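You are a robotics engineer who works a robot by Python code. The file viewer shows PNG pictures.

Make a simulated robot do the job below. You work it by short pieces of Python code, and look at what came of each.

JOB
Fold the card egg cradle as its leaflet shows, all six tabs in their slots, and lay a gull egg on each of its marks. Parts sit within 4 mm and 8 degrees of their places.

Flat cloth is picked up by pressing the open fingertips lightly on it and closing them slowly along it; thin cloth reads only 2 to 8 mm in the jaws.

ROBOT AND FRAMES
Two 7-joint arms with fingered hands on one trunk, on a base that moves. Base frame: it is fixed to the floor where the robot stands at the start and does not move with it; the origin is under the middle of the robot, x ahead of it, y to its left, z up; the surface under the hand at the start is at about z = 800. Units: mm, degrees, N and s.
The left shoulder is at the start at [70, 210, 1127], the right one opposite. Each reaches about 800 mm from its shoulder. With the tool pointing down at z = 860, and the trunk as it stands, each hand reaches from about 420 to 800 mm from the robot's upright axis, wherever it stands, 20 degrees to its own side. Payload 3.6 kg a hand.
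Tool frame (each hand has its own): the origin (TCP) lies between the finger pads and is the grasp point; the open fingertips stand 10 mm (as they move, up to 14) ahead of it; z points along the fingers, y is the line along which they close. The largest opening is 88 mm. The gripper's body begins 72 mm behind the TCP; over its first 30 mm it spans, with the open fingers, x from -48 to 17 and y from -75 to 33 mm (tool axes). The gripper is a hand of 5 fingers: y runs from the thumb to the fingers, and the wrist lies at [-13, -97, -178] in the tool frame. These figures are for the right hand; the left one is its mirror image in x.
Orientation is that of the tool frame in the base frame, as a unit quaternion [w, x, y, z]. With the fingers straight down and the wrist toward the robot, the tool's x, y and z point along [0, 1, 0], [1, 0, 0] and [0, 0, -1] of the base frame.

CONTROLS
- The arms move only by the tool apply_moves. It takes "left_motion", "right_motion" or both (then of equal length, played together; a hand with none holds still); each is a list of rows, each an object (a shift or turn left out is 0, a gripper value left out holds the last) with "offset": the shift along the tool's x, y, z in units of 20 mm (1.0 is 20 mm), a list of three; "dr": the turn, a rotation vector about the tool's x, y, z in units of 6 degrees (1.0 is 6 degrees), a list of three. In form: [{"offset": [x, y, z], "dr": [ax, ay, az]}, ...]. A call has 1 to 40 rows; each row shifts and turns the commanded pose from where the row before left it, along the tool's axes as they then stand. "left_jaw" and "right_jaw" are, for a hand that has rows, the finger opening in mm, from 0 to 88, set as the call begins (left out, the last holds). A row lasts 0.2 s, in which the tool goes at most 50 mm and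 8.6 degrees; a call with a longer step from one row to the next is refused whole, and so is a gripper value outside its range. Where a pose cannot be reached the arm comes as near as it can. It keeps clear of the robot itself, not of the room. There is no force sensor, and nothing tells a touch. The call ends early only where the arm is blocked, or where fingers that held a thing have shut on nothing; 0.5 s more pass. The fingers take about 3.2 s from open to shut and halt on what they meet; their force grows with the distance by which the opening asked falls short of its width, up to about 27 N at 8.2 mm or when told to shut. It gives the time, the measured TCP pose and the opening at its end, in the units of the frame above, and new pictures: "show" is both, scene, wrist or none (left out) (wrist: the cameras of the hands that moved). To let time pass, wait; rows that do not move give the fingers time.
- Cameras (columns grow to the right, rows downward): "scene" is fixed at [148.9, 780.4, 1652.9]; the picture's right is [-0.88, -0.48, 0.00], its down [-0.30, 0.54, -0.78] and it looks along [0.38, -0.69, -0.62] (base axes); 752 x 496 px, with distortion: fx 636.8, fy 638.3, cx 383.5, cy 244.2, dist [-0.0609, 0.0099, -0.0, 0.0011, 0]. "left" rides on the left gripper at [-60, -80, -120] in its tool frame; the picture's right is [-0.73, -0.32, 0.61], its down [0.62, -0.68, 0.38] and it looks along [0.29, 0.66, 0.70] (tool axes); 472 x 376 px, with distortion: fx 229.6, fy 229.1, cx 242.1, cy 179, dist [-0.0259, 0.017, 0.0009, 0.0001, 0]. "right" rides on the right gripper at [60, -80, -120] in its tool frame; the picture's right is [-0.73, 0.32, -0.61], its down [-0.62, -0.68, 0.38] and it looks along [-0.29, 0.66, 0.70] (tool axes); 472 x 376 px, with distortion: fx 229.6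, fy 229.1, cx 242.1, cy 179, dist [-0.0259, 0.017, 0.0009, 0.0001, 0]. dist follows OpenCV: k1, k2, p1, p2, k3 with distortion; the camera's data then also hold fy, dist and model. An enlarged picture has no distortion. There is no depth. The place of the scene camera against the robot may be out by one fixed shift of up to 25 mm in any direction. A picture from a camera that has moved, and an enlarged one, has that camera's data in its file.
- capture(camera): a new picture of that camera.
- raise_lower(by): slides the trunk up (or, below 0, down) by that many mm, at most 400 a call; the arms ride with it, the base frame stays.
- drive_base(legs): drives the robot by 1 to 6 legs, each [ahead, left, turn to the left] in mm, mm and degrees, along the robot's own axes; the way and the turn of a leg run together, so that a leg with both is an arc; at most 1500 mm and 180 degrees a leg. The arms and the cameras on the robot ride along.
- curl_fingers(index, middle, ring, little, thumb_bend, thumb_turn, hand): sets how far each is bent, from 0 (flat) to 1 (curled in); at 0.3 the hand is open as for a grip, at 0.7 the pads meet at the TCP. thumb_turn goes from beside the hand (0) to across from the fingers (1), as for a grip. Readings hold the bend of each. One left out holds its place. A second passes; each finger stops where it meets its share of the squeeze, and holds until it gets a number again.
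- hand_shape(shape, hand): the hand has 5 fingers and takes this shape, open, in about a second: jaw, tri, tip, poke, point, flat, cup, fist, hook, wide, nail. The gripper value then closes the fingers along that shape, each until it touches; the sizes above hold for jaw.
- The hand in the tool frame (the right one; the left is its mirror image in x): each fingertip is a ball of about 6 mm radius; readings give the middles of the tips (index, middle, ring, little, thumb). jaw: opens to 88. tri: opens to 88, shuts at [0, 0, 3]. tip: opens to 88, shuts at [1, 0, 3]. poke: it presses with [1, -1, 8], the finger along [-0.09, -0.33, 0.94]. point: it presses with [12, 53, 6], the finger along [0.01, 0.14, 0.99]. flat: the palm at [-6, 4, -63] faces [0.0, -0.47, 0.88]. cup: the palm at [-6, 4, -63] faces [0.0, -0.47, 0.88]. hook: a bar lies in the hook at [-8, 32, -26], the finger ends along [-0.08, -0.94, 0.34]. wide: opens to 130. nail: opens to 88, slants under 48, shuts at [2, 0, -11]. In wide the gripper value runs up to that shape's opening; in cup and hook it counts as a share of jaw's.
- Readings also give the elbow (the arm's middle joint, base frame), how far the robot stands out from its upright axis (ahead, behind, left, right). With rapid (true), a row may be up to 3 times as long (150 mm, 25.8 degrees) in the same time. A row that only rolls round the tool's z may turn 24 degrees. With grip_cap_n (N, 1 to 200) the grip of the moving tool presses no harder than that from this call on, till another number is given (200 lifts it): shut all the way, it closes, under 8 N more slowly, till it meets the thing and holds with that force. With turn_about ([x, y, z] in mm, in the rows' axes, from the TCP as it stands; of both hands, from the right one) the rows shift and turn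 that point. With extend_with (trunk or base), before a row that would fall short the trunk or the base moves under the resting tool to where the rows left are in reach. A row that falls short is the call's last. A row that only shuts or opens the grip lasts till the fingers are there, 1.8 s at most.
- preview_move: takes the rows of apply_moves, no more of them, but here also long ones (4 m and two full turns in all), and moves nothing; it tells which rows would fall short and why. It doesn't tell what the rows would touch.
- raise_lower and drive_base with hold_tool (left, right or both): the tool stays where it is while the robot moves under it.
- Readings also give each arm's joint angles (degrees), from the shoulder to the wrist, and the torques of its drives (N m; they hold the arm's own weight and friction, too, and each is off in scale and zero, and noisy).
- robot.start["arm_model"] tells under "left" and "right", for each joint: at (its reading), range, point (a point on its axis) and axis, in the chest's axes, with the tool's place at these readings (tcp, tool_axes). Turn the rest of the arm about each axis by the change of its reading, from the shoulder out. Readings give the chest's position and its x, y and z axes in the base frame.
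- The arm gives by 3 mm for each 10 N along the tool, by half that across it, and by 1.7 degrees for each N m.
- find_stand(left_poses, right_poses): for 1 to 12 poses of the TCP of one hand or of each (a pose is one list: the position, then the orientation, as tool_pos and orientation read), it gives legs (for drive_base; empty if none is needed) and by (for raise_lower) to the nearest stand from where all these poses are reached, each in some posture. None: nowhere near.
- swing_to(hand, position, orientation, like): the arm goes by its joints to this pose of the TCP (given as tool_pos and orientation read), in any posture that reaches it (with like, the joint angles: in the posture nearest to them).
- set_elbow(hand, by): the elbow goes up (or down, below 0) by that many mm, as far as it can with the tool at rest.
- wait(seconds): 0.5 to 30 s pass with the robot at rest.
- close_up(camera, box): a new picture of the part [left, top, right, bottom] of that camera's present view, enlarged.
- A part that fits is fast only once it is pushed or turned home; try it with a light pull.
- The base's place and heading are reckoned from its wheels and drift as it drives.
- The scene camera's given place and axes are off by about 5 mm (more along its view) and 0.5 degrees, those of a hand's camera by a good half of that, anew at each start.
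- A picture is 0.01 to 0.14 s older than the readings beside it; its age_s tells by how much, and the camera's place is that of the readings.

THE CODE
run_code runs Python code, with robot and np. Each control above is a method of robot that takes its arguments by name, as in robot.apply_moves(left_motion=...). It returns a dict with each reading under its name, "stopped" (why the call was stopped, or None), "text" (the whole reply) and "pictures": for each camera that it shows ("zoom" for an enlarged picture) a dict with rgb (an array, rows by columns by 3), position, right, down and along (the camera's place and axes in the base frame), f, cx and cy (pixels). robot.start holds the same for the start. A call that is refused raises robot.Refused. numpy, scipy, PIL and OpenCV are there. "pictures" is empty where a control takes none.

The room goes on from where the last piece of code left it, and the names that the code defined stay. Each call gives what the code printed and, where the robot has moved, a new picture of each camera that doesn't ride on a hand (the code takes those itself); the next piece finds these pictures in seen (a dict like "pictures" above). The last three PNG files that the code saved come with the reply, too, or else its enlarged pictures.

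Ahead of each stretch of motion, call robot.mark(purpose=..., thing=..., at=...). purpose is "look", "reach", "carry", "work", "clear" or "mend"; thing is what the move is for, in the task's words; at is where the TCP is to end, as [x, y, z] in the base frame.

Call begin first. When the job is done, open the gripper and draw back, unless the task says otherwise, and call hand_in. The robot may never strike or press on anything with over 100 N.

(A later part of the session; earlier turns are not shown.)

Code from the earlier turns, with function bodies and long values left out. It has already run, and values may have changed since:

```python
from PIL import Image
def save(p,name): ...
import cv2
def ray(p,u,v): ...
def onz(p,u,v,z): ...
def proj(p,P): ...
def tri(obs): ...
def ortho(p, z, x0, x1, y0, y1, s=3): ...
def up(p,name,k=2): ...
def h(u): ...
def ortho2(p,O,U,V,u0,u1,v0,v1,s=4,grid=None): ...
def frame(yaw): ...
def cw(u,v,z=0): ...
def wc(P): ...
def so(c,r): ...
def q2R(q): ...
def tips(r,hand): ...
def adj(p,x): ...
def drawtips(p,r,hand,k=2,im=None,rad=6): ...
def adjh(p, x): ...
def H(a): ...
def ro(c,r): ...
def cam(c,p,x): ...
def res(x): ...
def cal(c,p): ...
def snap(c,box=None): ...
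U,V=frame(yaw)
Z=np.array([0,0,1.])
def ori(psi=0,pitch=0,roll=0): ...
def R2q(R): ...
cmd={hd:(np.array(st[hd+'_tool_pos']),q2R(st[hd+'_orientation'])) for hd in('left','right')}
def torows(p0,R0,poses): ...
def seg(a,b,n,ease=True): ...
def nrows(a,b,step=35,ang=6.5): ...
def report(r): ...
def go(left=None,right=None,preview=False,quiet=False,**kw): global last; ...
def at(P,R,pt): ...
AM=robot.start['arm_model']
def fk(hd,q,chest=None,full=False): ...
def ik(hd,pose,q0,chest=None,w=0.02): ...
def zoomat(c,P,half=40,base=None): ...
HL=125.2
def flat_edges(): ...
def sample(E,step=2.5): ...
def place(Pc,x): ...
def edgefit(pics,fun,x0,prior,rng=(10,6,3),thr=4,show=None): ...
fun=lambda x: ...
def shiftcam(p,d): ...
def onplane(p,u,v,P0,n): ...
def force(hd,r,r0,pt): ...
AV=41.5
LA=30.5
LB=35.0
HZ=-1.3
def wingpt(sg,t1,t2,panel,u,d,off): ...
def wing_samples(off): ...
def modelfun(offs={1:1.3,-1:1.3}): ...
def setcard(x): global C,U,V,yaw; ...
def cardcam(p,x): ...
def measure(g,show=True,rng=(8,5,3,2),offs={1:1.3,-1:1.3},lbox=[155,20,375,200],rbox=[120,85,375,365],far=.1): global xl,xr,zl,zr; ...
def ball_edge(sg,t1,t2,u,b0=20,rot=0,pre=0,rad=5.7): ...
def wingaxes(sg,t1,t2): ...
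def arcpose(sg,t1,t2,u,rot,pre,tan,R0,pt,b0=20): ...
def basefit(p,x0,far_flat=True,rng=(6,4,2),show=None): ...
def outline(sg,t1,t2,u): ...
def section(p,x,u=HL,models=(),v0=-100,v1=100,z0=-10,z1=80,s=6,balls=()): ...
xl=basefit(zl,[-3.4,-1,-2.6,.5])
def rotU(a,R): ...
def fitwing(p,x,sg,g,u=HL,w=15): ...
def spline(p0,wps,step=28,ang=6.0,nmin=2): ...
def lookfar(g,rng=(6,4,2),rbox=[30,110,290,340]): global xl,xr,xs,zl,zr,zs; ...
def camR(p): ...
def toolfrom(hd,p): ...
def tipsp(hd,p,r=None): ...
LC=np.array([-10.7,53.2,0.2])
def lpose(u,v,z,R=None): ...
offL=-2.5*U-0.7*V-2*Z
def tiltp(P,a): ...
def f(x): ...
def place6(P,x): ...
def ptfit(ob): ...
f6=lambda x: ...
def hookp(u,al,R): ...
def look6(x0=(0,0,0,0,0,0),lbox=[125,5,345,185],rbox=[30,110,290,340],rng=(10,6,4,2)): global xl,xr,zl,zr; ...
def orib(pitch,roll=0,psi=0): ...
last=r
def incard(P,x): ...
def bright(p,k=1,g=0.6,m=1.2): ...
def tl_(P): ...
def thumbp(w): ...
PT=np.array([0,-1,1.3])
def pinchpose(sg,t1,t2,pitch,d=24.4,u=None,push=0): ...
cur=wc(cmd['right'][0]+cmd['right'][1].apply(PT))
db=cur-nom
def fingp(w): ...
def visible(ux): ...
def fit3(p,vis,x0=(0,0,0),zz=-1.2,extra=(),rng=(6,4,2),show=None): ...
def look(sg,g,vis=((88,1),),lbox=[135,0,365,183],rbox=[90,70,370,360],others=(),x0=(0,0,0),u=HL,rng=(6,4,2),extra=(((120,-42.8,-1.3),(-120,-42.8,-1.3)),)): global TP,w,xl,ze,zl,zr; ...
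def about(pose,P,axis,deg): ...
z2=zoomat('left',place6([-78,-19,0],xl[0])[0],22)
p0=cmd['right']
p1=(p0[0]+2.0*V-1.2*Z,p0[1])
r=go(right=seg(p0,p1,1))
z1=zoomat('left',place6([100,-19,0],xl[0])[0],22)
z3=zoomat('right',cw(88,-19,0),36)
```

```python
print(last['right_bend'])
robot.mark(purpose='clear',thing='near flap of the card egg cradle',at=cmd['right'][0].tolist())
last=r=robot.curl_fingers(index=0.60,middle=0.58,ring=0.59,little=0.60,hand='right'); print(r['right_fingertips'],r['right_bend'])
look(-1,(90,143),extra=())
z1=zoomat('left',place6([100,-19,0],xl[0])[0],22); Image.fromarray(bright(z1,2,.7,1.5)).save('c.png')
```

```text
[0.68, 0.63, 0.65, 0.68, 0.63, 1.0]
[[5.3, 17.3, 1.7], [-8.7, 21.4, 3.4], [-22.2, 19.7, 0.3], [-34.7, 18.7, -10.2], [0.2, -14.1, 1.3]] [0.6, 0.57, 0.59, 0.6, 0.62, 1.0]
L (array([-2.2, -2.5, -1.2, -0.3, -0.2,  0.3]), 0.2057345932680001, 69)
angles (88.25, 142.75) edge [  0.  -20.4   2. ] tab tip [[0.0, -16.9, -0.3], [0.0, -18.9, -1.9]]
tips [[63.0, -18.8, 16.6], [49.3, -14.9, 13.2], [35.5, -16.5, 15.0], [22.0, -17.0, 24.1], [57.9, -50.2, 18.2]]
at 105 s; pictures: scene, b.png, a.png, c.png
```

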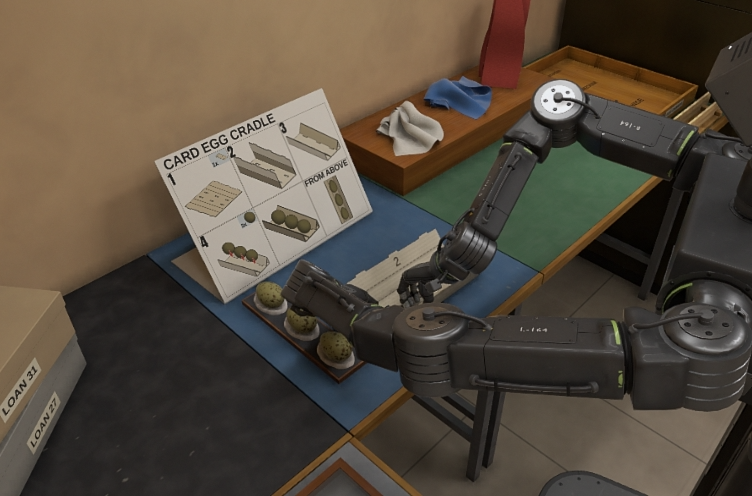

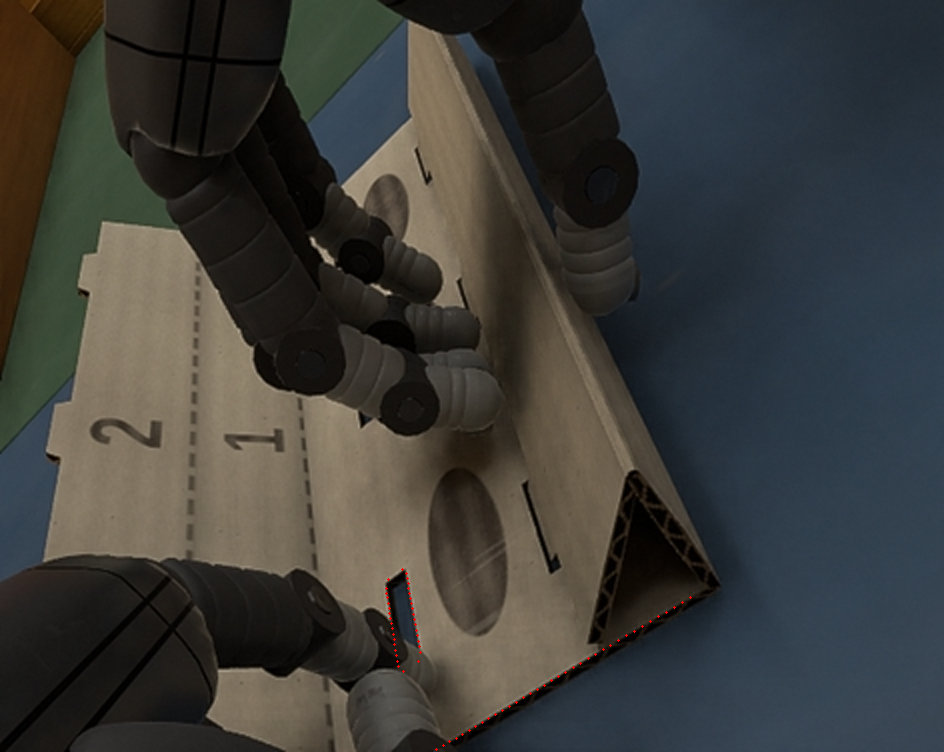

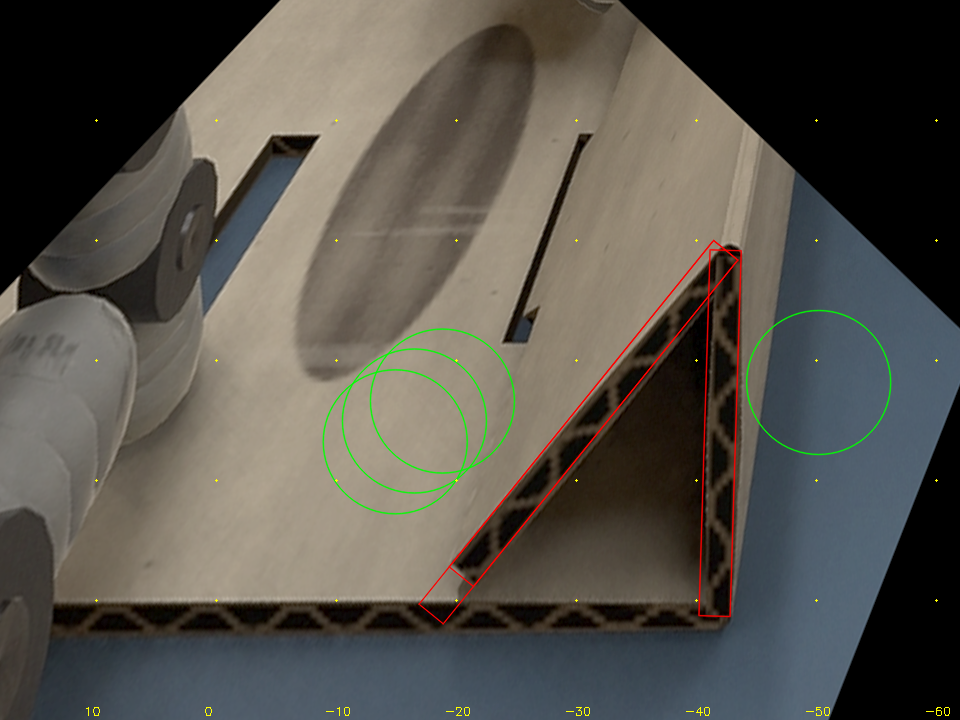

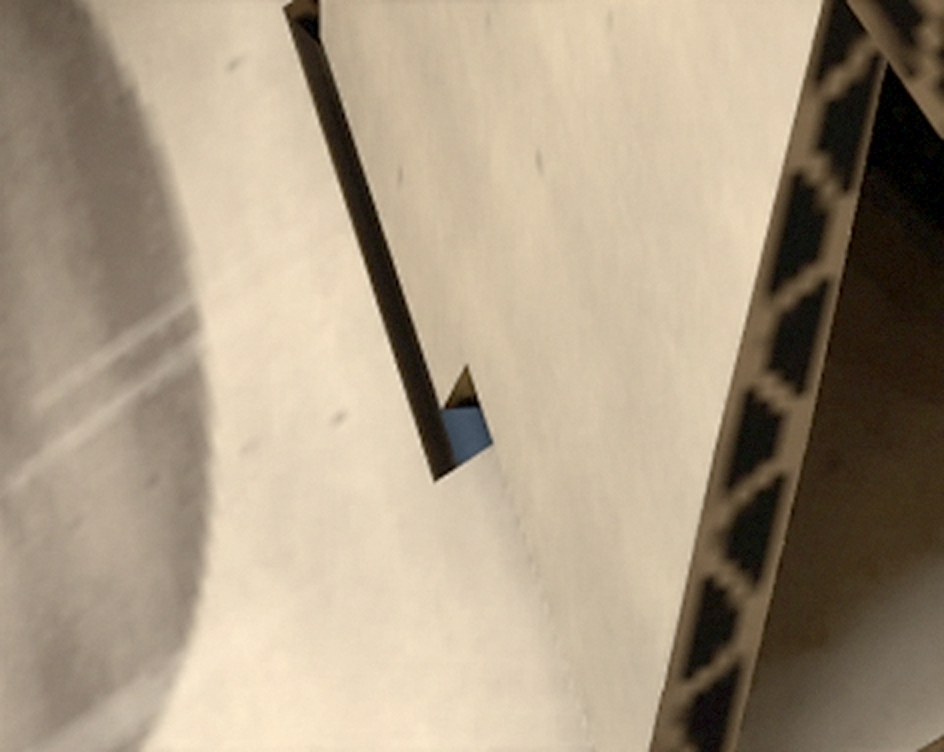

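```python
pl=snap('left',[100,0,380,223])
TP=wc(tips(last,'right'))
Image.fromarray(section(pl,xl[0],62,models=[(-1,88,143),(1,46,0)],balls=TP[[0,1,2,4]],v0=-90,v1=90,z1=110,s=6)).save('a.png')
up(snap('left'),'b.png'); up(snap('right'),'c.png')
```

```text
at 105 s; pictures: a.png, b.png, c.png
```

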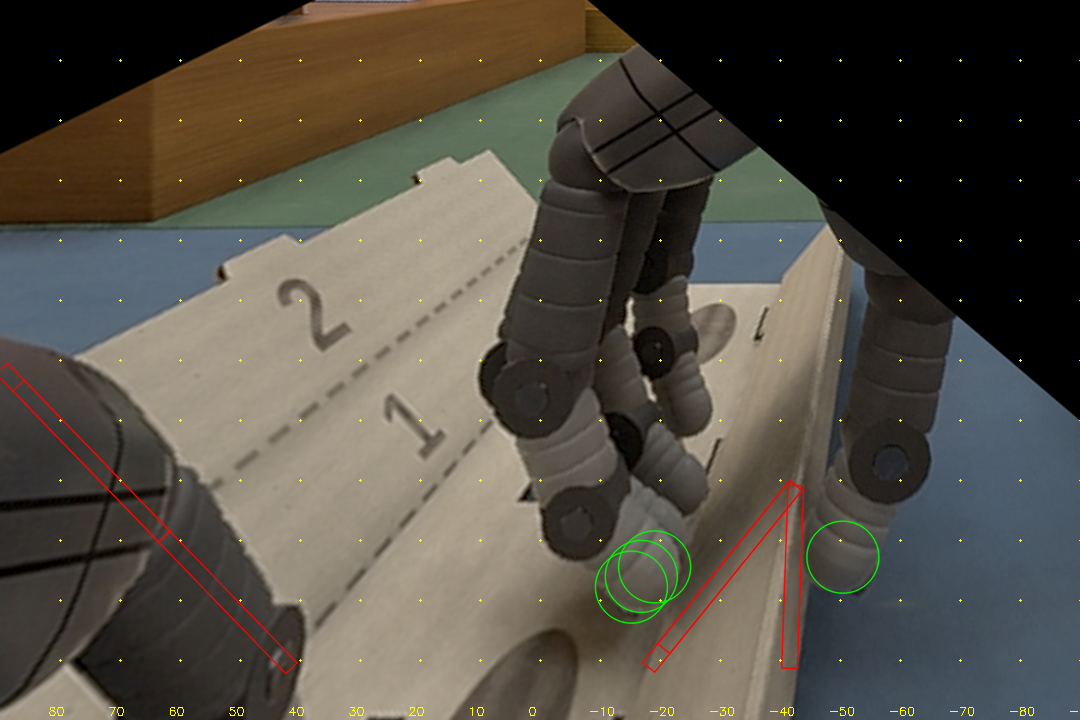

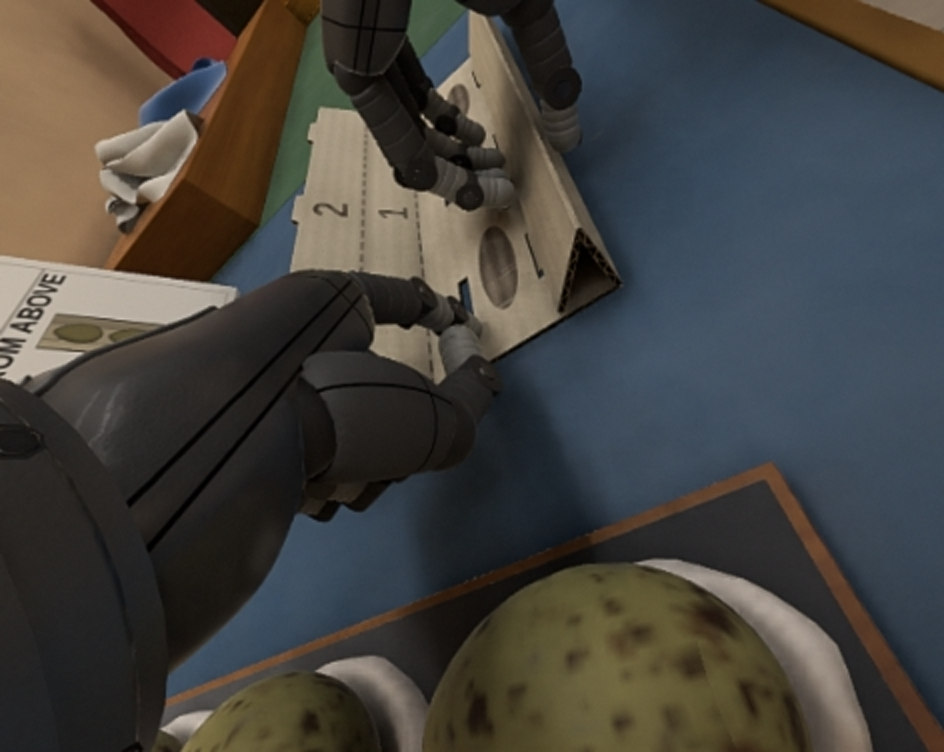

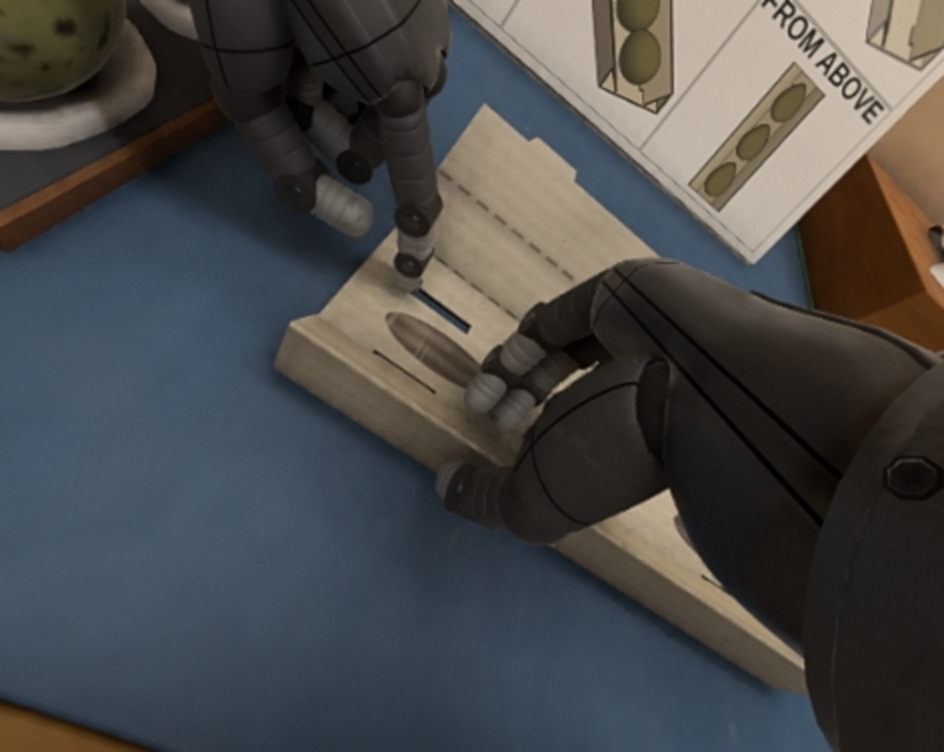

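```python
print(PT,LC,offL,cur,db)
def farpts(t1,t2,ends=(1,-1),us=((-124,-104),(-72,-16),(16,72),(104,124))):
    S=[]
    for a,b in us: S.append((wingpt(1,t1,t2,2,a,LB,1.3),wingpt(1,t1,t2,2,b,LB,1.3)))
    for e in ends:
        S.append((wingpt(1,t1,t2,2,e*HL,2,1.3),wingpt(1,t1,t2,2,e*HL,LB-1,1.3)))
        S.append((wingpt(1,t1,t2,1,e*HL,2,1.3),wingpt(1,t1,t2,1,e*HL,LA-1,1.3)))
    return S
def drawsegs(p,S,x,name,k=1):
    im=bright(p,2,.8,1.2).copy(); sc=im.shape[1]/p['rgb'].shape[1]
    for a,b in S:
        uv=(proj(p,place6(np.linspace(a,b,12),x))+.5)*sc-.5
        for q in uv: cv2.circle(im,(int(q[0]*16),int(q[1]*16)),16,(255,0,0),-1,cv2.LINE_AA,4)
    Image.fromarray(im).save(name)
zl=snap('left',[135,0,365,183]); zr=snap('right',[120,30,340,205])
base=[((HL,-19,0),(HL,40,0)),((74,22.1,0),(102,22.1,0)),((74,16.1,0),(102,16.1,0)),((74,-16.1,0),(102,-16.1,0)),((-HL,-19,0),(-HL,40,0))]
drawsegs(zl,farpts(46,0)+base,xl[0],'a.png'); drawsegs(zr,farpts(46,0)+base,np.zeros(6),'b.png')
```

```text
[ 0.  -1.   1.3] [-10.7  53.2   0.2] [-1.3 -2.2 -2. ] [ 59.2 -33.1  49.8] [ 0.  -0.6 -1.6]
at 105 s; pictures: a.png, b.png
```

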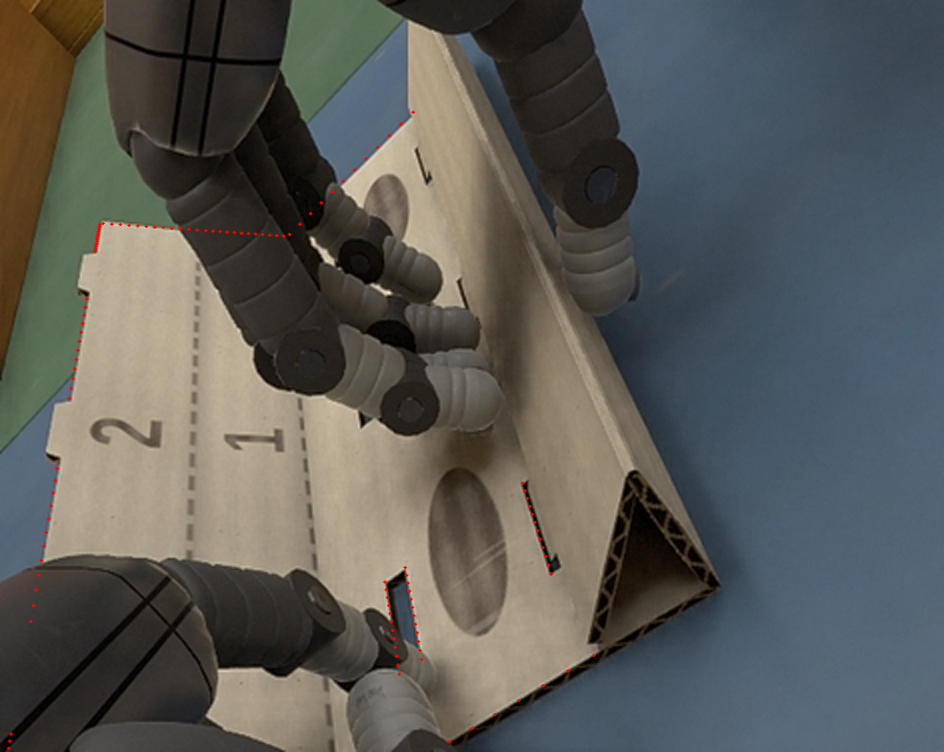

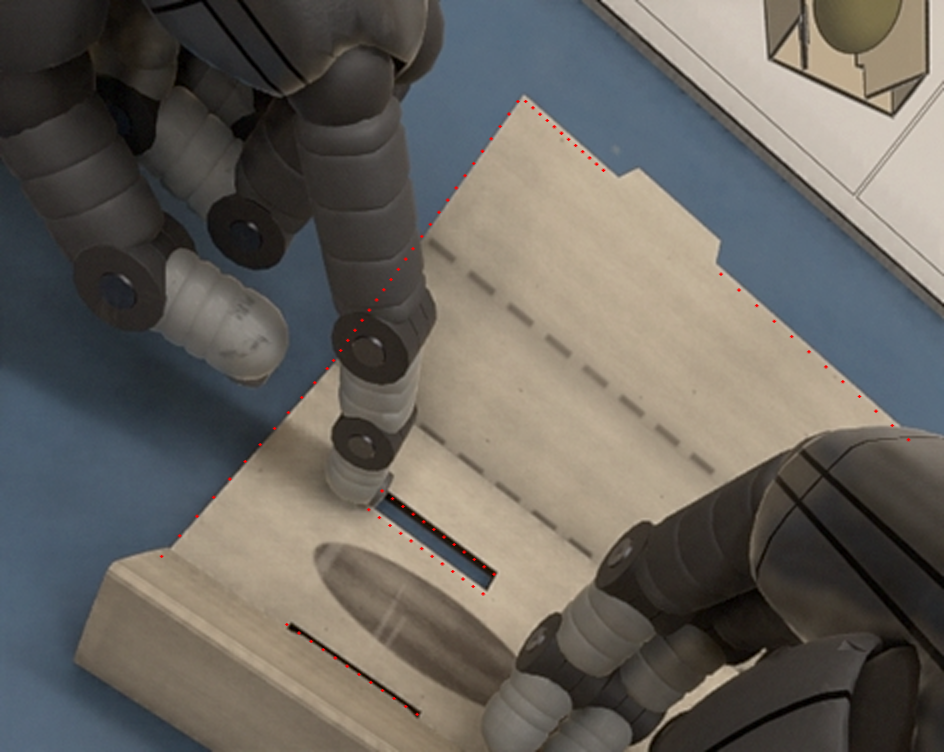

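```python
print(wc(cmd['left'][0]+cmd['left'][1].apply(LC)-offL), wc(cmd['right'][0]))
def fpinch(t1,t2,pitch,d=24,u=59,push=0):
    P=wingpt(1,t1,t2,2,u,d,0); dd=np.array([u,AV,HZ])-P; dd/=np.linalg.norm(dd)
    return at(cw(*(P+push*dd)),orib(pitch,6),PT)
p0=cmd['right']
wps=[(p0[0]+22*Z+1*V,p0[1]),at(cw(58,-15,58),orib(6,6),PT),at(cw(59,60,78),orib(18,6),PT),at(cw(59,91,63),orib(25,6),PT),fpinch(46,0,27,d=43)]
path=spline(p0,wps,step=24)
print(len(path))
for p in path: print(wc(p[0]),'thumb',wc(p[0]+p[1].apply(thumbp(26)))[1:],'fing',wc(p[0]+p[1].apply(fingp(26)))[1:])
fold=[fpinch(46,0,22),fpinch(40,30,2),fpinch(38,60,-15),fpinch(36,90,-28),fpinch(33,115,-35)]
q=np.array(last['right_joint angles'])
for p in [path[-1]]+fold:
    q,e,el=ik('right',p,q); print(wc(p[0]),q.round(0),round(e,1),el.round(0))
go(right=path+fold,preview=True)
print(np.array(AM['right']['range']).T)
```

```text
[113.9  18.7  -6.5] [ 58.7 -35.5  17.1]
9
[ 58.7 -35.1  31.2] thumb [-54.3  30. ] fing [-16.3  26.9]
[ 58.5 -30.4  47.1] thumb [-49.6  46.1] fing [-11.6  42.7]
[ 57.8 -11.2  60.5] thumb [-30.4  60.4] fing [ 7.3 55.1]
[58.  11.4 69.5] thumb [-7.8 70.6] fing [29.5 63.1]
[58.5 37.  76.4] thumb [17.9 78.8] fing [54.7 68.7]
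[58.9 61.1 78.9] thumb [42.3 82.7] fing [78.2 69.9]
[58.9 85.1 70.9] thumb [66.6 76.3] fing [101.4  60.5]
[58.9 93.2 60.5] thumb [75.1 66.8] fing [108.9  49.3]
[58.9 94.  52.3] thumb [76. 59.] fing [109.5  40.7]
[58.9 94.  52.3] [  87.    1. -105.   36.   95.  -69.   55.] 0.0 [ 374. -189. 1105.]
[58.9 80.8 38.7] [  88.    7. -107.   52.   87.  -64.   68.] 0.0 [ 375. -220. 1109.]
[58.9 74.1 42.1] [  90.   13. -110.   75.   58.  -63.   96.] 0.0 [ 372. -251. 1119.]
[58.9 62.8 42.8] [  90.   12. -116.   87.   35.  -71.  116.] 0.0 [ 373. -250. 1117.]
[58.9 52.3 37.7] [  88.   10. -120.   91.   21.  -81.  126.] 0.0 [ 373. -238. 1101.]
[58.9 46.8 29.7] [  97.   -3. -140.   90.   27.  -81.  145.] 0.0 [ 373. -177. 1141.]
every row is in reach
right fingertips at the last pose, as now bent (base frame): [[615.0, -12.0, 842.0], [615.0, -27.0, 842.0], [608.0, -39.0, 842.0], [599.0, -50.0, 849.0], [589.0, -9.0, 823.0]]
[[ -66.  -23. -147.    2. -164.  -81. -172.]
 [ 170.  147.  147.  144.  164.   81.  172.]]
at 105 s; pictures: scene
```

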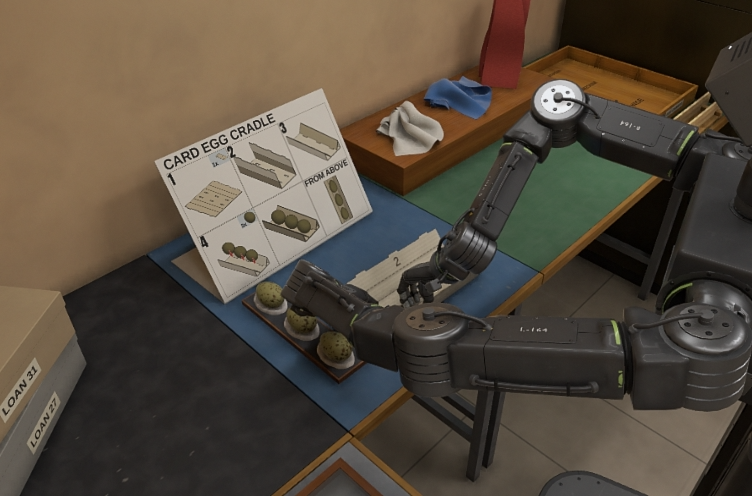

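```python
p0=cmd['right']
wps=[(p0[0]+22*Z-1*V,p0[1]),at(cw(58,-15,58),orib(6,6),PT),at(cw(59,58,76),orib(17,6),PT),at(cw(59,86,60),orib(23,6),PT),fpinch(46,0,23,d=32),fpinch(46,0,22,d=24)]
path=spline(p0,wps,step=26)
l0=cmd['left']; L=lambda dv,dz,du=0:(l0[0]+dv*V+dz*Z+du*U,l0[1])
lp=[l0,l0,L(0,8),L(-1,16),L(-12,19),L(-23.5,16,.5),L(-24.5,10,1),L(-24.5,4,1),L(-24.5,0,1)]
lp+= [lp[-1]]*(len(path)-len(lp)); print(len(path),len(lp))
for p in path: print(wc(p[0]),'thumb',wc(p[0]+p[1].apply(thumbp(26)))[1:],'fing',wc(p[0]+p[1].apply(fingp(26)))[1:])
robot.mark(purpose='reach',thing='far flap of the card egg cradle',at=path[-1][0].tolist())
r=go(left=lp,right=path,right_jaw=26); print(r['right_fingertips'])
zl=snap('left',[95,0,365,215]); zr=snap('right',[70,70,370,310])
xl=fit3(zl,((88,1),(0,1),(0,-1),(-88,1),(-88,-1)),(1,0,0),show=['a.png']);print(xl)
drawsegs(zr,farpts(46,0)+base,np.zeros(6),'b.png'); print(wc(tipsp('right',zr)))
```

```text
9 9
[ 58.7 -36.4  32.6] thumb [-55.6  31.5] fing [-17.6  28.4]
[ 58.4 -30.1  49.4] thumb [-49.3  48.5] fing [-11.3  44.8]
[57.8 -7.4 61.9] thumb [-26.6  62.1] fing [11.1 56.4]
[58.1 18.8 70.8] thumb [-0.3 72.1] fing [36.9 64. ]
[58.7 47.2 76.3] thumb [28.1 79. ] fing [64.7 68.2]
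[58.9 75.  72.5] thumb [56.3 77. ] fing [91.7 62.8]
[58.9 87.3 55.7] thumb [68.9 61.1] fing [103.5  45.2]
[58.9 85.4 42. ] thumb [66.9 47.4] fing [101.6  31.6]
[58.9 80.8 38.7] thumb [62.2 43.9] fing [97.2 28.6]
t 107.2 stopped None
left tcp(card) [167.5  -5.7  -2.6] err [0.9 1.3 5.7] rot err [-1.61, -0.04, -0.39] w 0.0
   q [80.6, 27.2, -103.4, 58.2, 133.0, -58.4, -81.6] tau [8.74, -0.57, 0.31, -0.39, -1.21, -0.02, -0.27]
right tcp(card) [60.  80.8 39.6] err [1.2 0.  0.9] rot err [0.02, -0.0, 0.02] w 25.2
   q [90.4, 7.6, -110.6, 54.3, 90.3, -62.6, 69.6] tau [16.79, 0.01, 4.89, -0.29, -0.14, 0.14, 0.08]
[[4.0, 20.1, 2.8], [-9.9, 19.4, 4.2], [-22.6, 19.8, 0.0], [-34.9, 20.9, -9.1], [-0.7, -20.0, 2.9]]
(array([ 0.3, -2.8, -1.2,  1.2, -0.2,  0.3]), 0.25692428824241653, 168)
[[ 62.3  99.   30.4]
 [ 48.7  97.3  28. ]
 [ 35.6  98.7  30.4]
 [ 22.4 102.6  37.2]
 [ 57.6  61.6  44.8]]
at 107 s; pictures: scene, a.png, b.png
```

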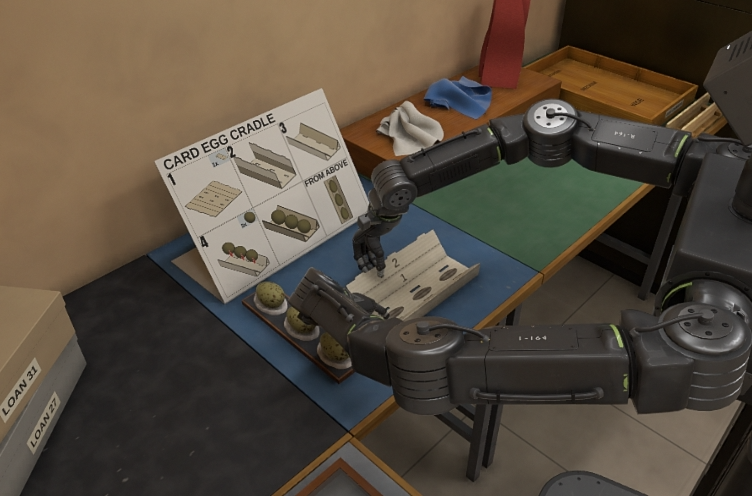

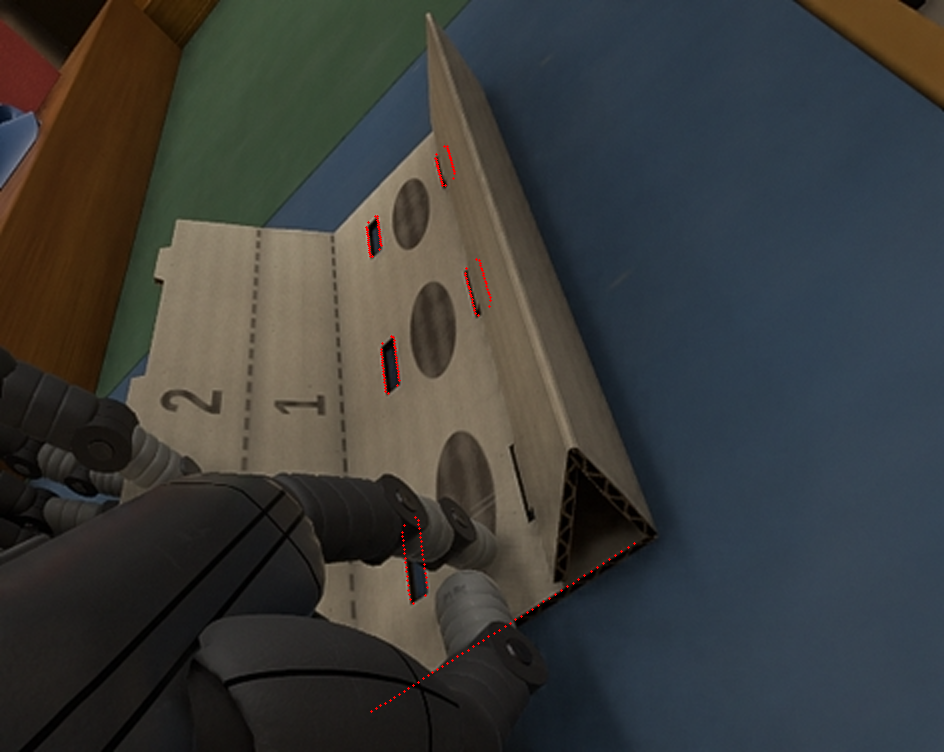

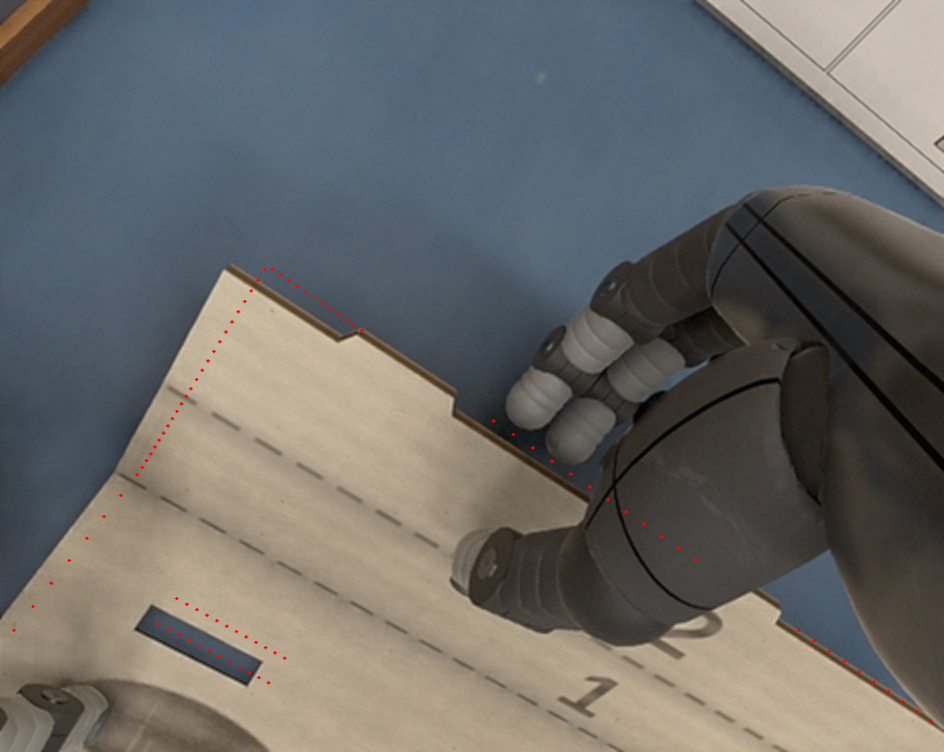

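```python
print(last['left_fingertips'],last['left_bend'])
def slot(u,sg): 
    return [((u-13,sg*16.1,0),(u+13,sg*16.1,0)),((u-13,sg*22.1,0),(u+13,sg*22.1,0)),((u-14,sg*17,0),(u-14,sg*21,0)),((u+14,sg*17,0),(u+14,sg*21,0))]
def segfit(p,S,x0,prior=(3,3,1,1,.2,.2),rng=(6,4,2),show=None,step=2.0):
    P,T=sample(S,step)
    return edgefit([p],lambda x:(place6(P,x),place6(P+T,x)),x0,prior,rng=rng,show=show)
xr=segfit(zr,slot(88,1)+[((HL,5,0),(HL,40,0))]+farpts(46,0,ends=(1,),us=((-60,-16),(50,72),(104,124))),[3.3,-.5,0,1.6,0,0],show=['b.png']);print(xr)
zs=snap('scene',[340,210,500,315]); xs=segfit(zs,slot(0,1)+slot(-88,1)+farpts(46,0,ends=(-1,),us=((-124,-104),(-72,-16))),[2,-.5,0,1.6,0,0],show=['a.png']);print(xs)
print(incard(tipsp('left',zl),xl[0]))
```

```text
[[-13.0, 59.1, -2.4], [8.1, -6.0, -47.9], [21.5, -7.8, -53.3], [31.7, -8.4, -56.4], [-14.8, 26.3, -21.8]] [0.22, 1.0, 1.0, 1.0, 0.98, 0.87]
(array([ 3.3, -1.3, -1.3,  1.3,  1.4,  0.1]), 0.015051981133638738, 123)
(array([ -6.7,   8.3, -12.9,   1.2,   2.2,   0.2]), 0.2271528164491961, 133)
[[102.6  -2.4   2.4]
 [171.5   5.7  46.4]
 [176.   18.5  51.7]
 [178.6  28.3  54.8]
 [134.9 -10.5  21. ]]
at 107 s; pictures: b.png, a.png
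```

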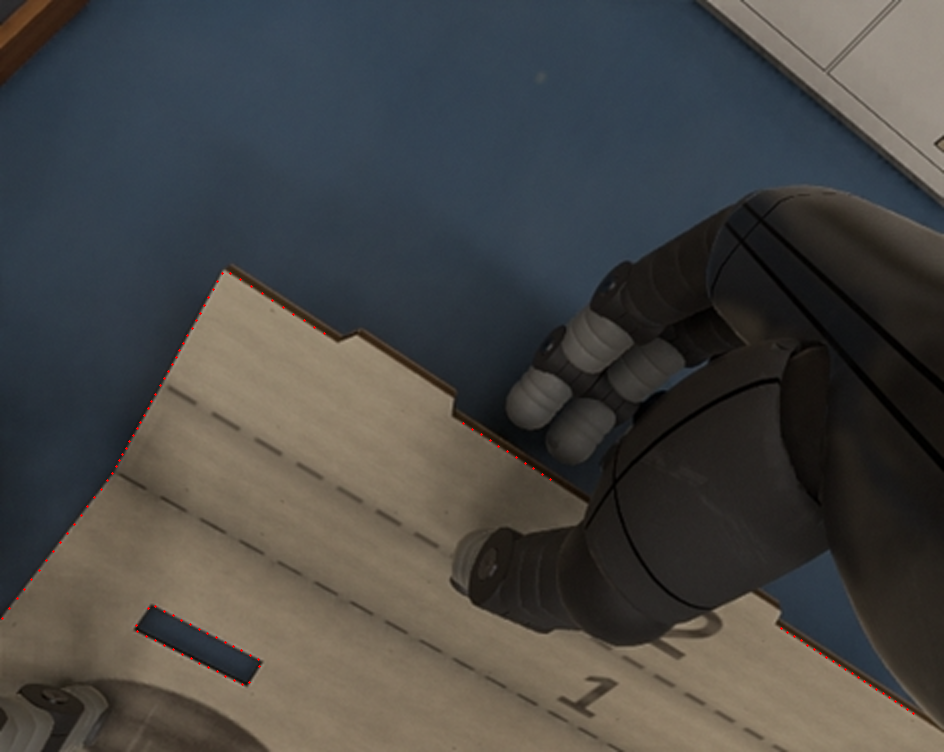

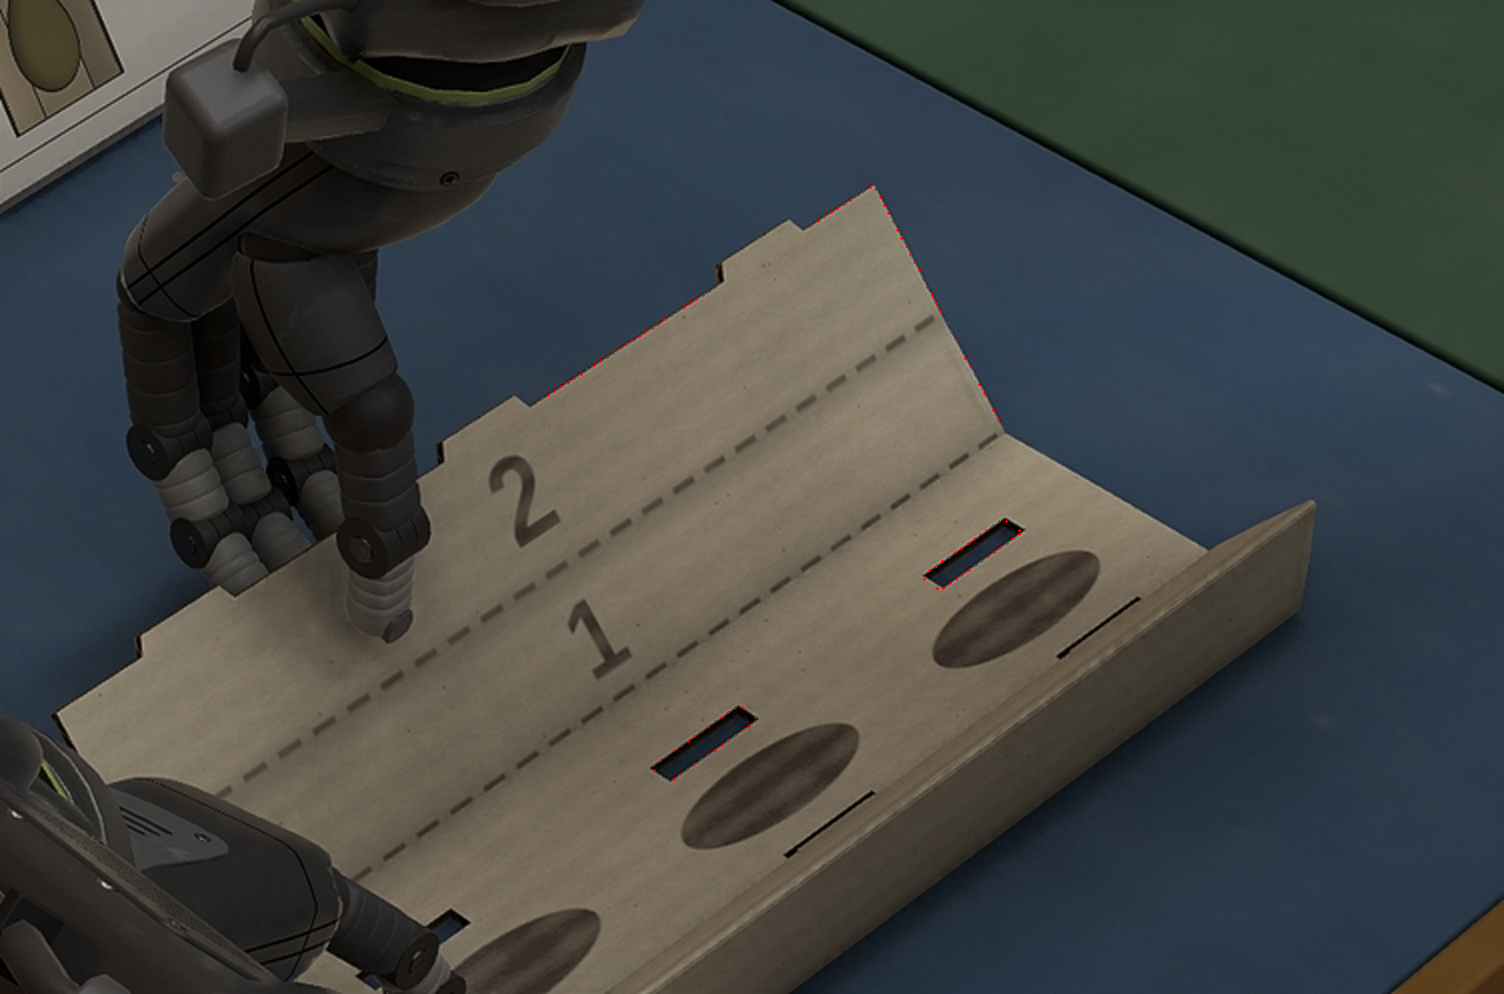

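```python
setcard([3.3,-1.0,0,1.4])
def fitfar(g,show=True,uL=((-124,-104),(-72,-16)),lbox=[95,0,365,215]):
    global zl,zr,zs,xl,TP
    zl=snap('left',lbox); zr=snap('right',[70,70,370,310]); zs=snap('scene',[340,210,500,315])
    xl=segfit(zl,[((HL,-42,0),(HL,-14,0)),((120,-42.8,-1.3),(-120,-42.8,-1.3))]+[((u-13,-16.1,0),(u+13,-16.1,0)) for u in (88,0,-88)]+[((-HL,-8,0),(-HL,20,0))],[-3,-2,-1.2,-.3,-.2,.3],prior=(2,2,.02,.5,.005,.005))
    TP=wc(tipsp('right',zr)); print('L',xl,'tips',TP.round(1).tolist())
    def fun(t):
        P=[];T=[]
        for a,b in farpts(t[0],t[1],ends=(-1,),us=uL):
            s=np.linspace(a,b,12);P.append(s);T.append(s+(b-a)/np.linalg.norm(b-a))
        return place6(np.vstack(P),xl[0]),place6(np.vstack(T),xl[0])
    w=edgefit([zl],fun,g,[10,10],rng=(10,6,3),show=['a.png']); print('far',w)
    Image.fromarray(bright(zr,2,.8,1.2)).save('b.png'); Image.fromarray(bright(zs,1,.8,1.2)).save('c.png')
    return w[0]
p=fpinch(46,0,21,u=56)
robot.mark(purpose='work',thing='far flap of the card egg cradle',at=fpinch(34,112,-33,u=56)[0].tolist())
r=go(right=[cmd['right']],right_jaw=0,quiet=True); print(r['right_gripper_width'],r['right_fingertips'],r['stopped'])
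fitfar((44,5))
```

```text
0.1 [[5.2, 4.0, 2.1], [-11.7, 4.1, 4.1], [-23.2, 3.9, 0.6], [-36.1, 6.0, -10.1], [0.9, -7.0, 2.5]] None
L (array([-3.4, -3.6, -1.2, -0.8, -0.2,  0.3]), 0.23932783598860155, 193) tips [[57.6, 86.2, 36.7], [41.1, 84.6, 33.1], [29.2, 85.1, 35.2], [15.1, 90.3, 42.9], [53.5, 75.7, 40.1]]
far (array([42.1,  2.4]), 0.43102377904041844, 50)
at 109 s; pictures: scene, a.png, b.png, c.png
```

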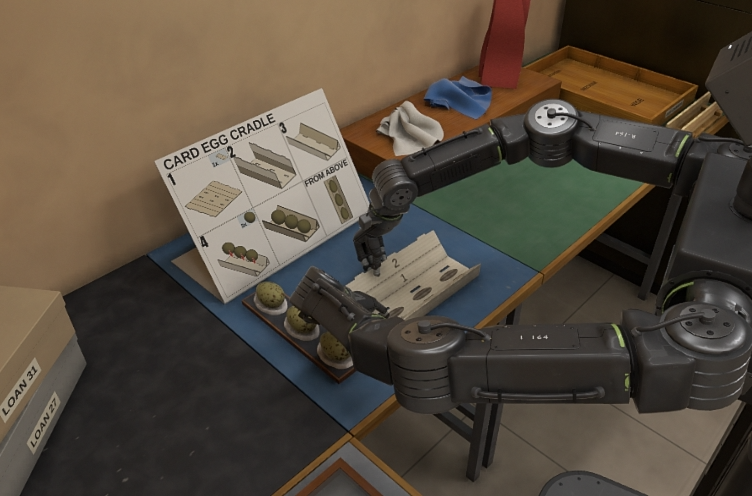

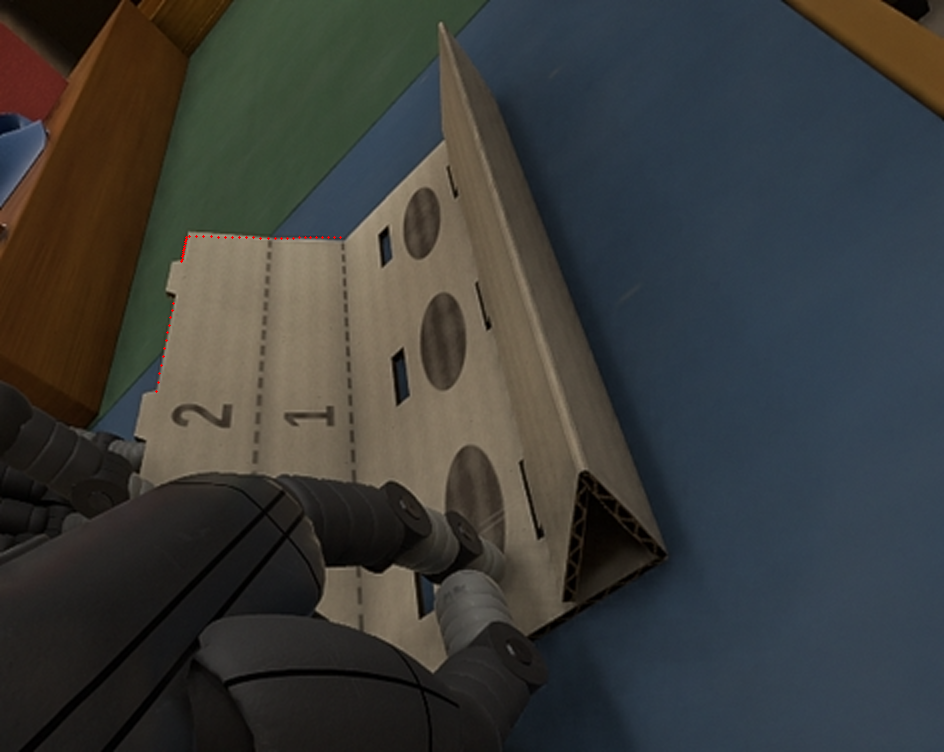

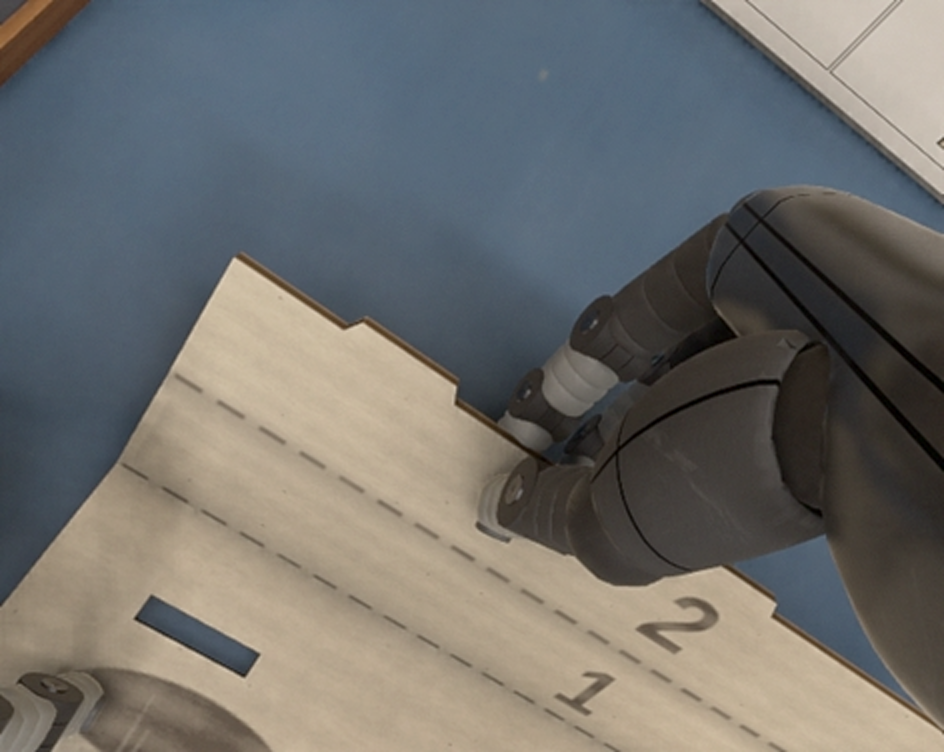

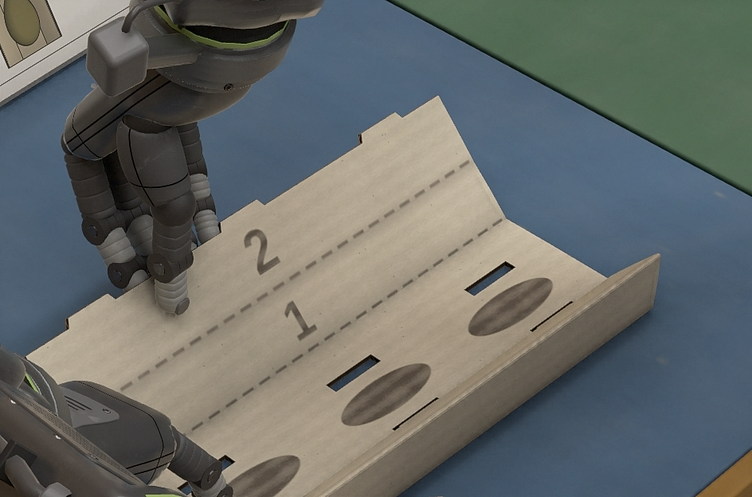

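```python
pc=wc(cmd['right'][0]+cmd['right'][1].apply(PT)); dd=np.hypot(pc[1]-AV,pc[2]-HZ)-LA; print(pc,dd)
FP=lambda t1,t2,pitch,push=0: fpinch(t1,t2,pitch,d=dd,u=pc[0],push=push)
path=spline(cmd['right'],[FP(41,12,7),FP(38,32,-6,.5)],ang=7); print(len(path))
r=go(right=path); print(r['right_fingertips'],r['left_fingertips'][0])
fitfar((38,30))
```

```text
[53.7 81.7 37.9] 25.64850562989119
5
t 110.9 stopped None
left tcp(card) [159.3  -1.2   1.9] err [-4.1  0.7 10.2] rot err [-2.19, -0.13, -0.39] w 80.3
   q [80.7, 27.1, -103.0, 58.1, 133.4, -58.6, -81.5] tau [6.45, 4.0, -3.39, -2.3, -3.01, -0.34, -0.47]
right tcp(card) [53.  73.5 46. ] err [-0.5 -1.3  3.4] rot err [0.62, 0.01, -0.34] w 0.1
   q [94.3, 12.8, -117.2, 82.7, 50.0, -62.1, 106.9] tau [14.63, 1.09, 4.57, -1.18, -0.69, -0.14, 0.25]
[[4.5, 5.1, 2.4], [-9.9, 3.3, 4.1], [-23.2, 3.9, 0.6], [-34.8, 6.2, -9.4], [1.1, -5.9, 3.3]] [-10.8, 52.4, -0.2]
L (array([ 0.1, -4.7, -1.2, -2.6, -0.2,  0.3]), 0.24216960999488943, 193) tips [[56.7, 80.2, 45.5], [42.6, 78.8, 42.1], [29.0, 79.2, 44.2], [16.4, 80.8, 53.1], [53.4, 69.4, 43.2]]
far (array([42.2, 23. ]), 0.3275031001149864, 50)
at 111 s; pictures: scene, a.png, b.png, c.png
```

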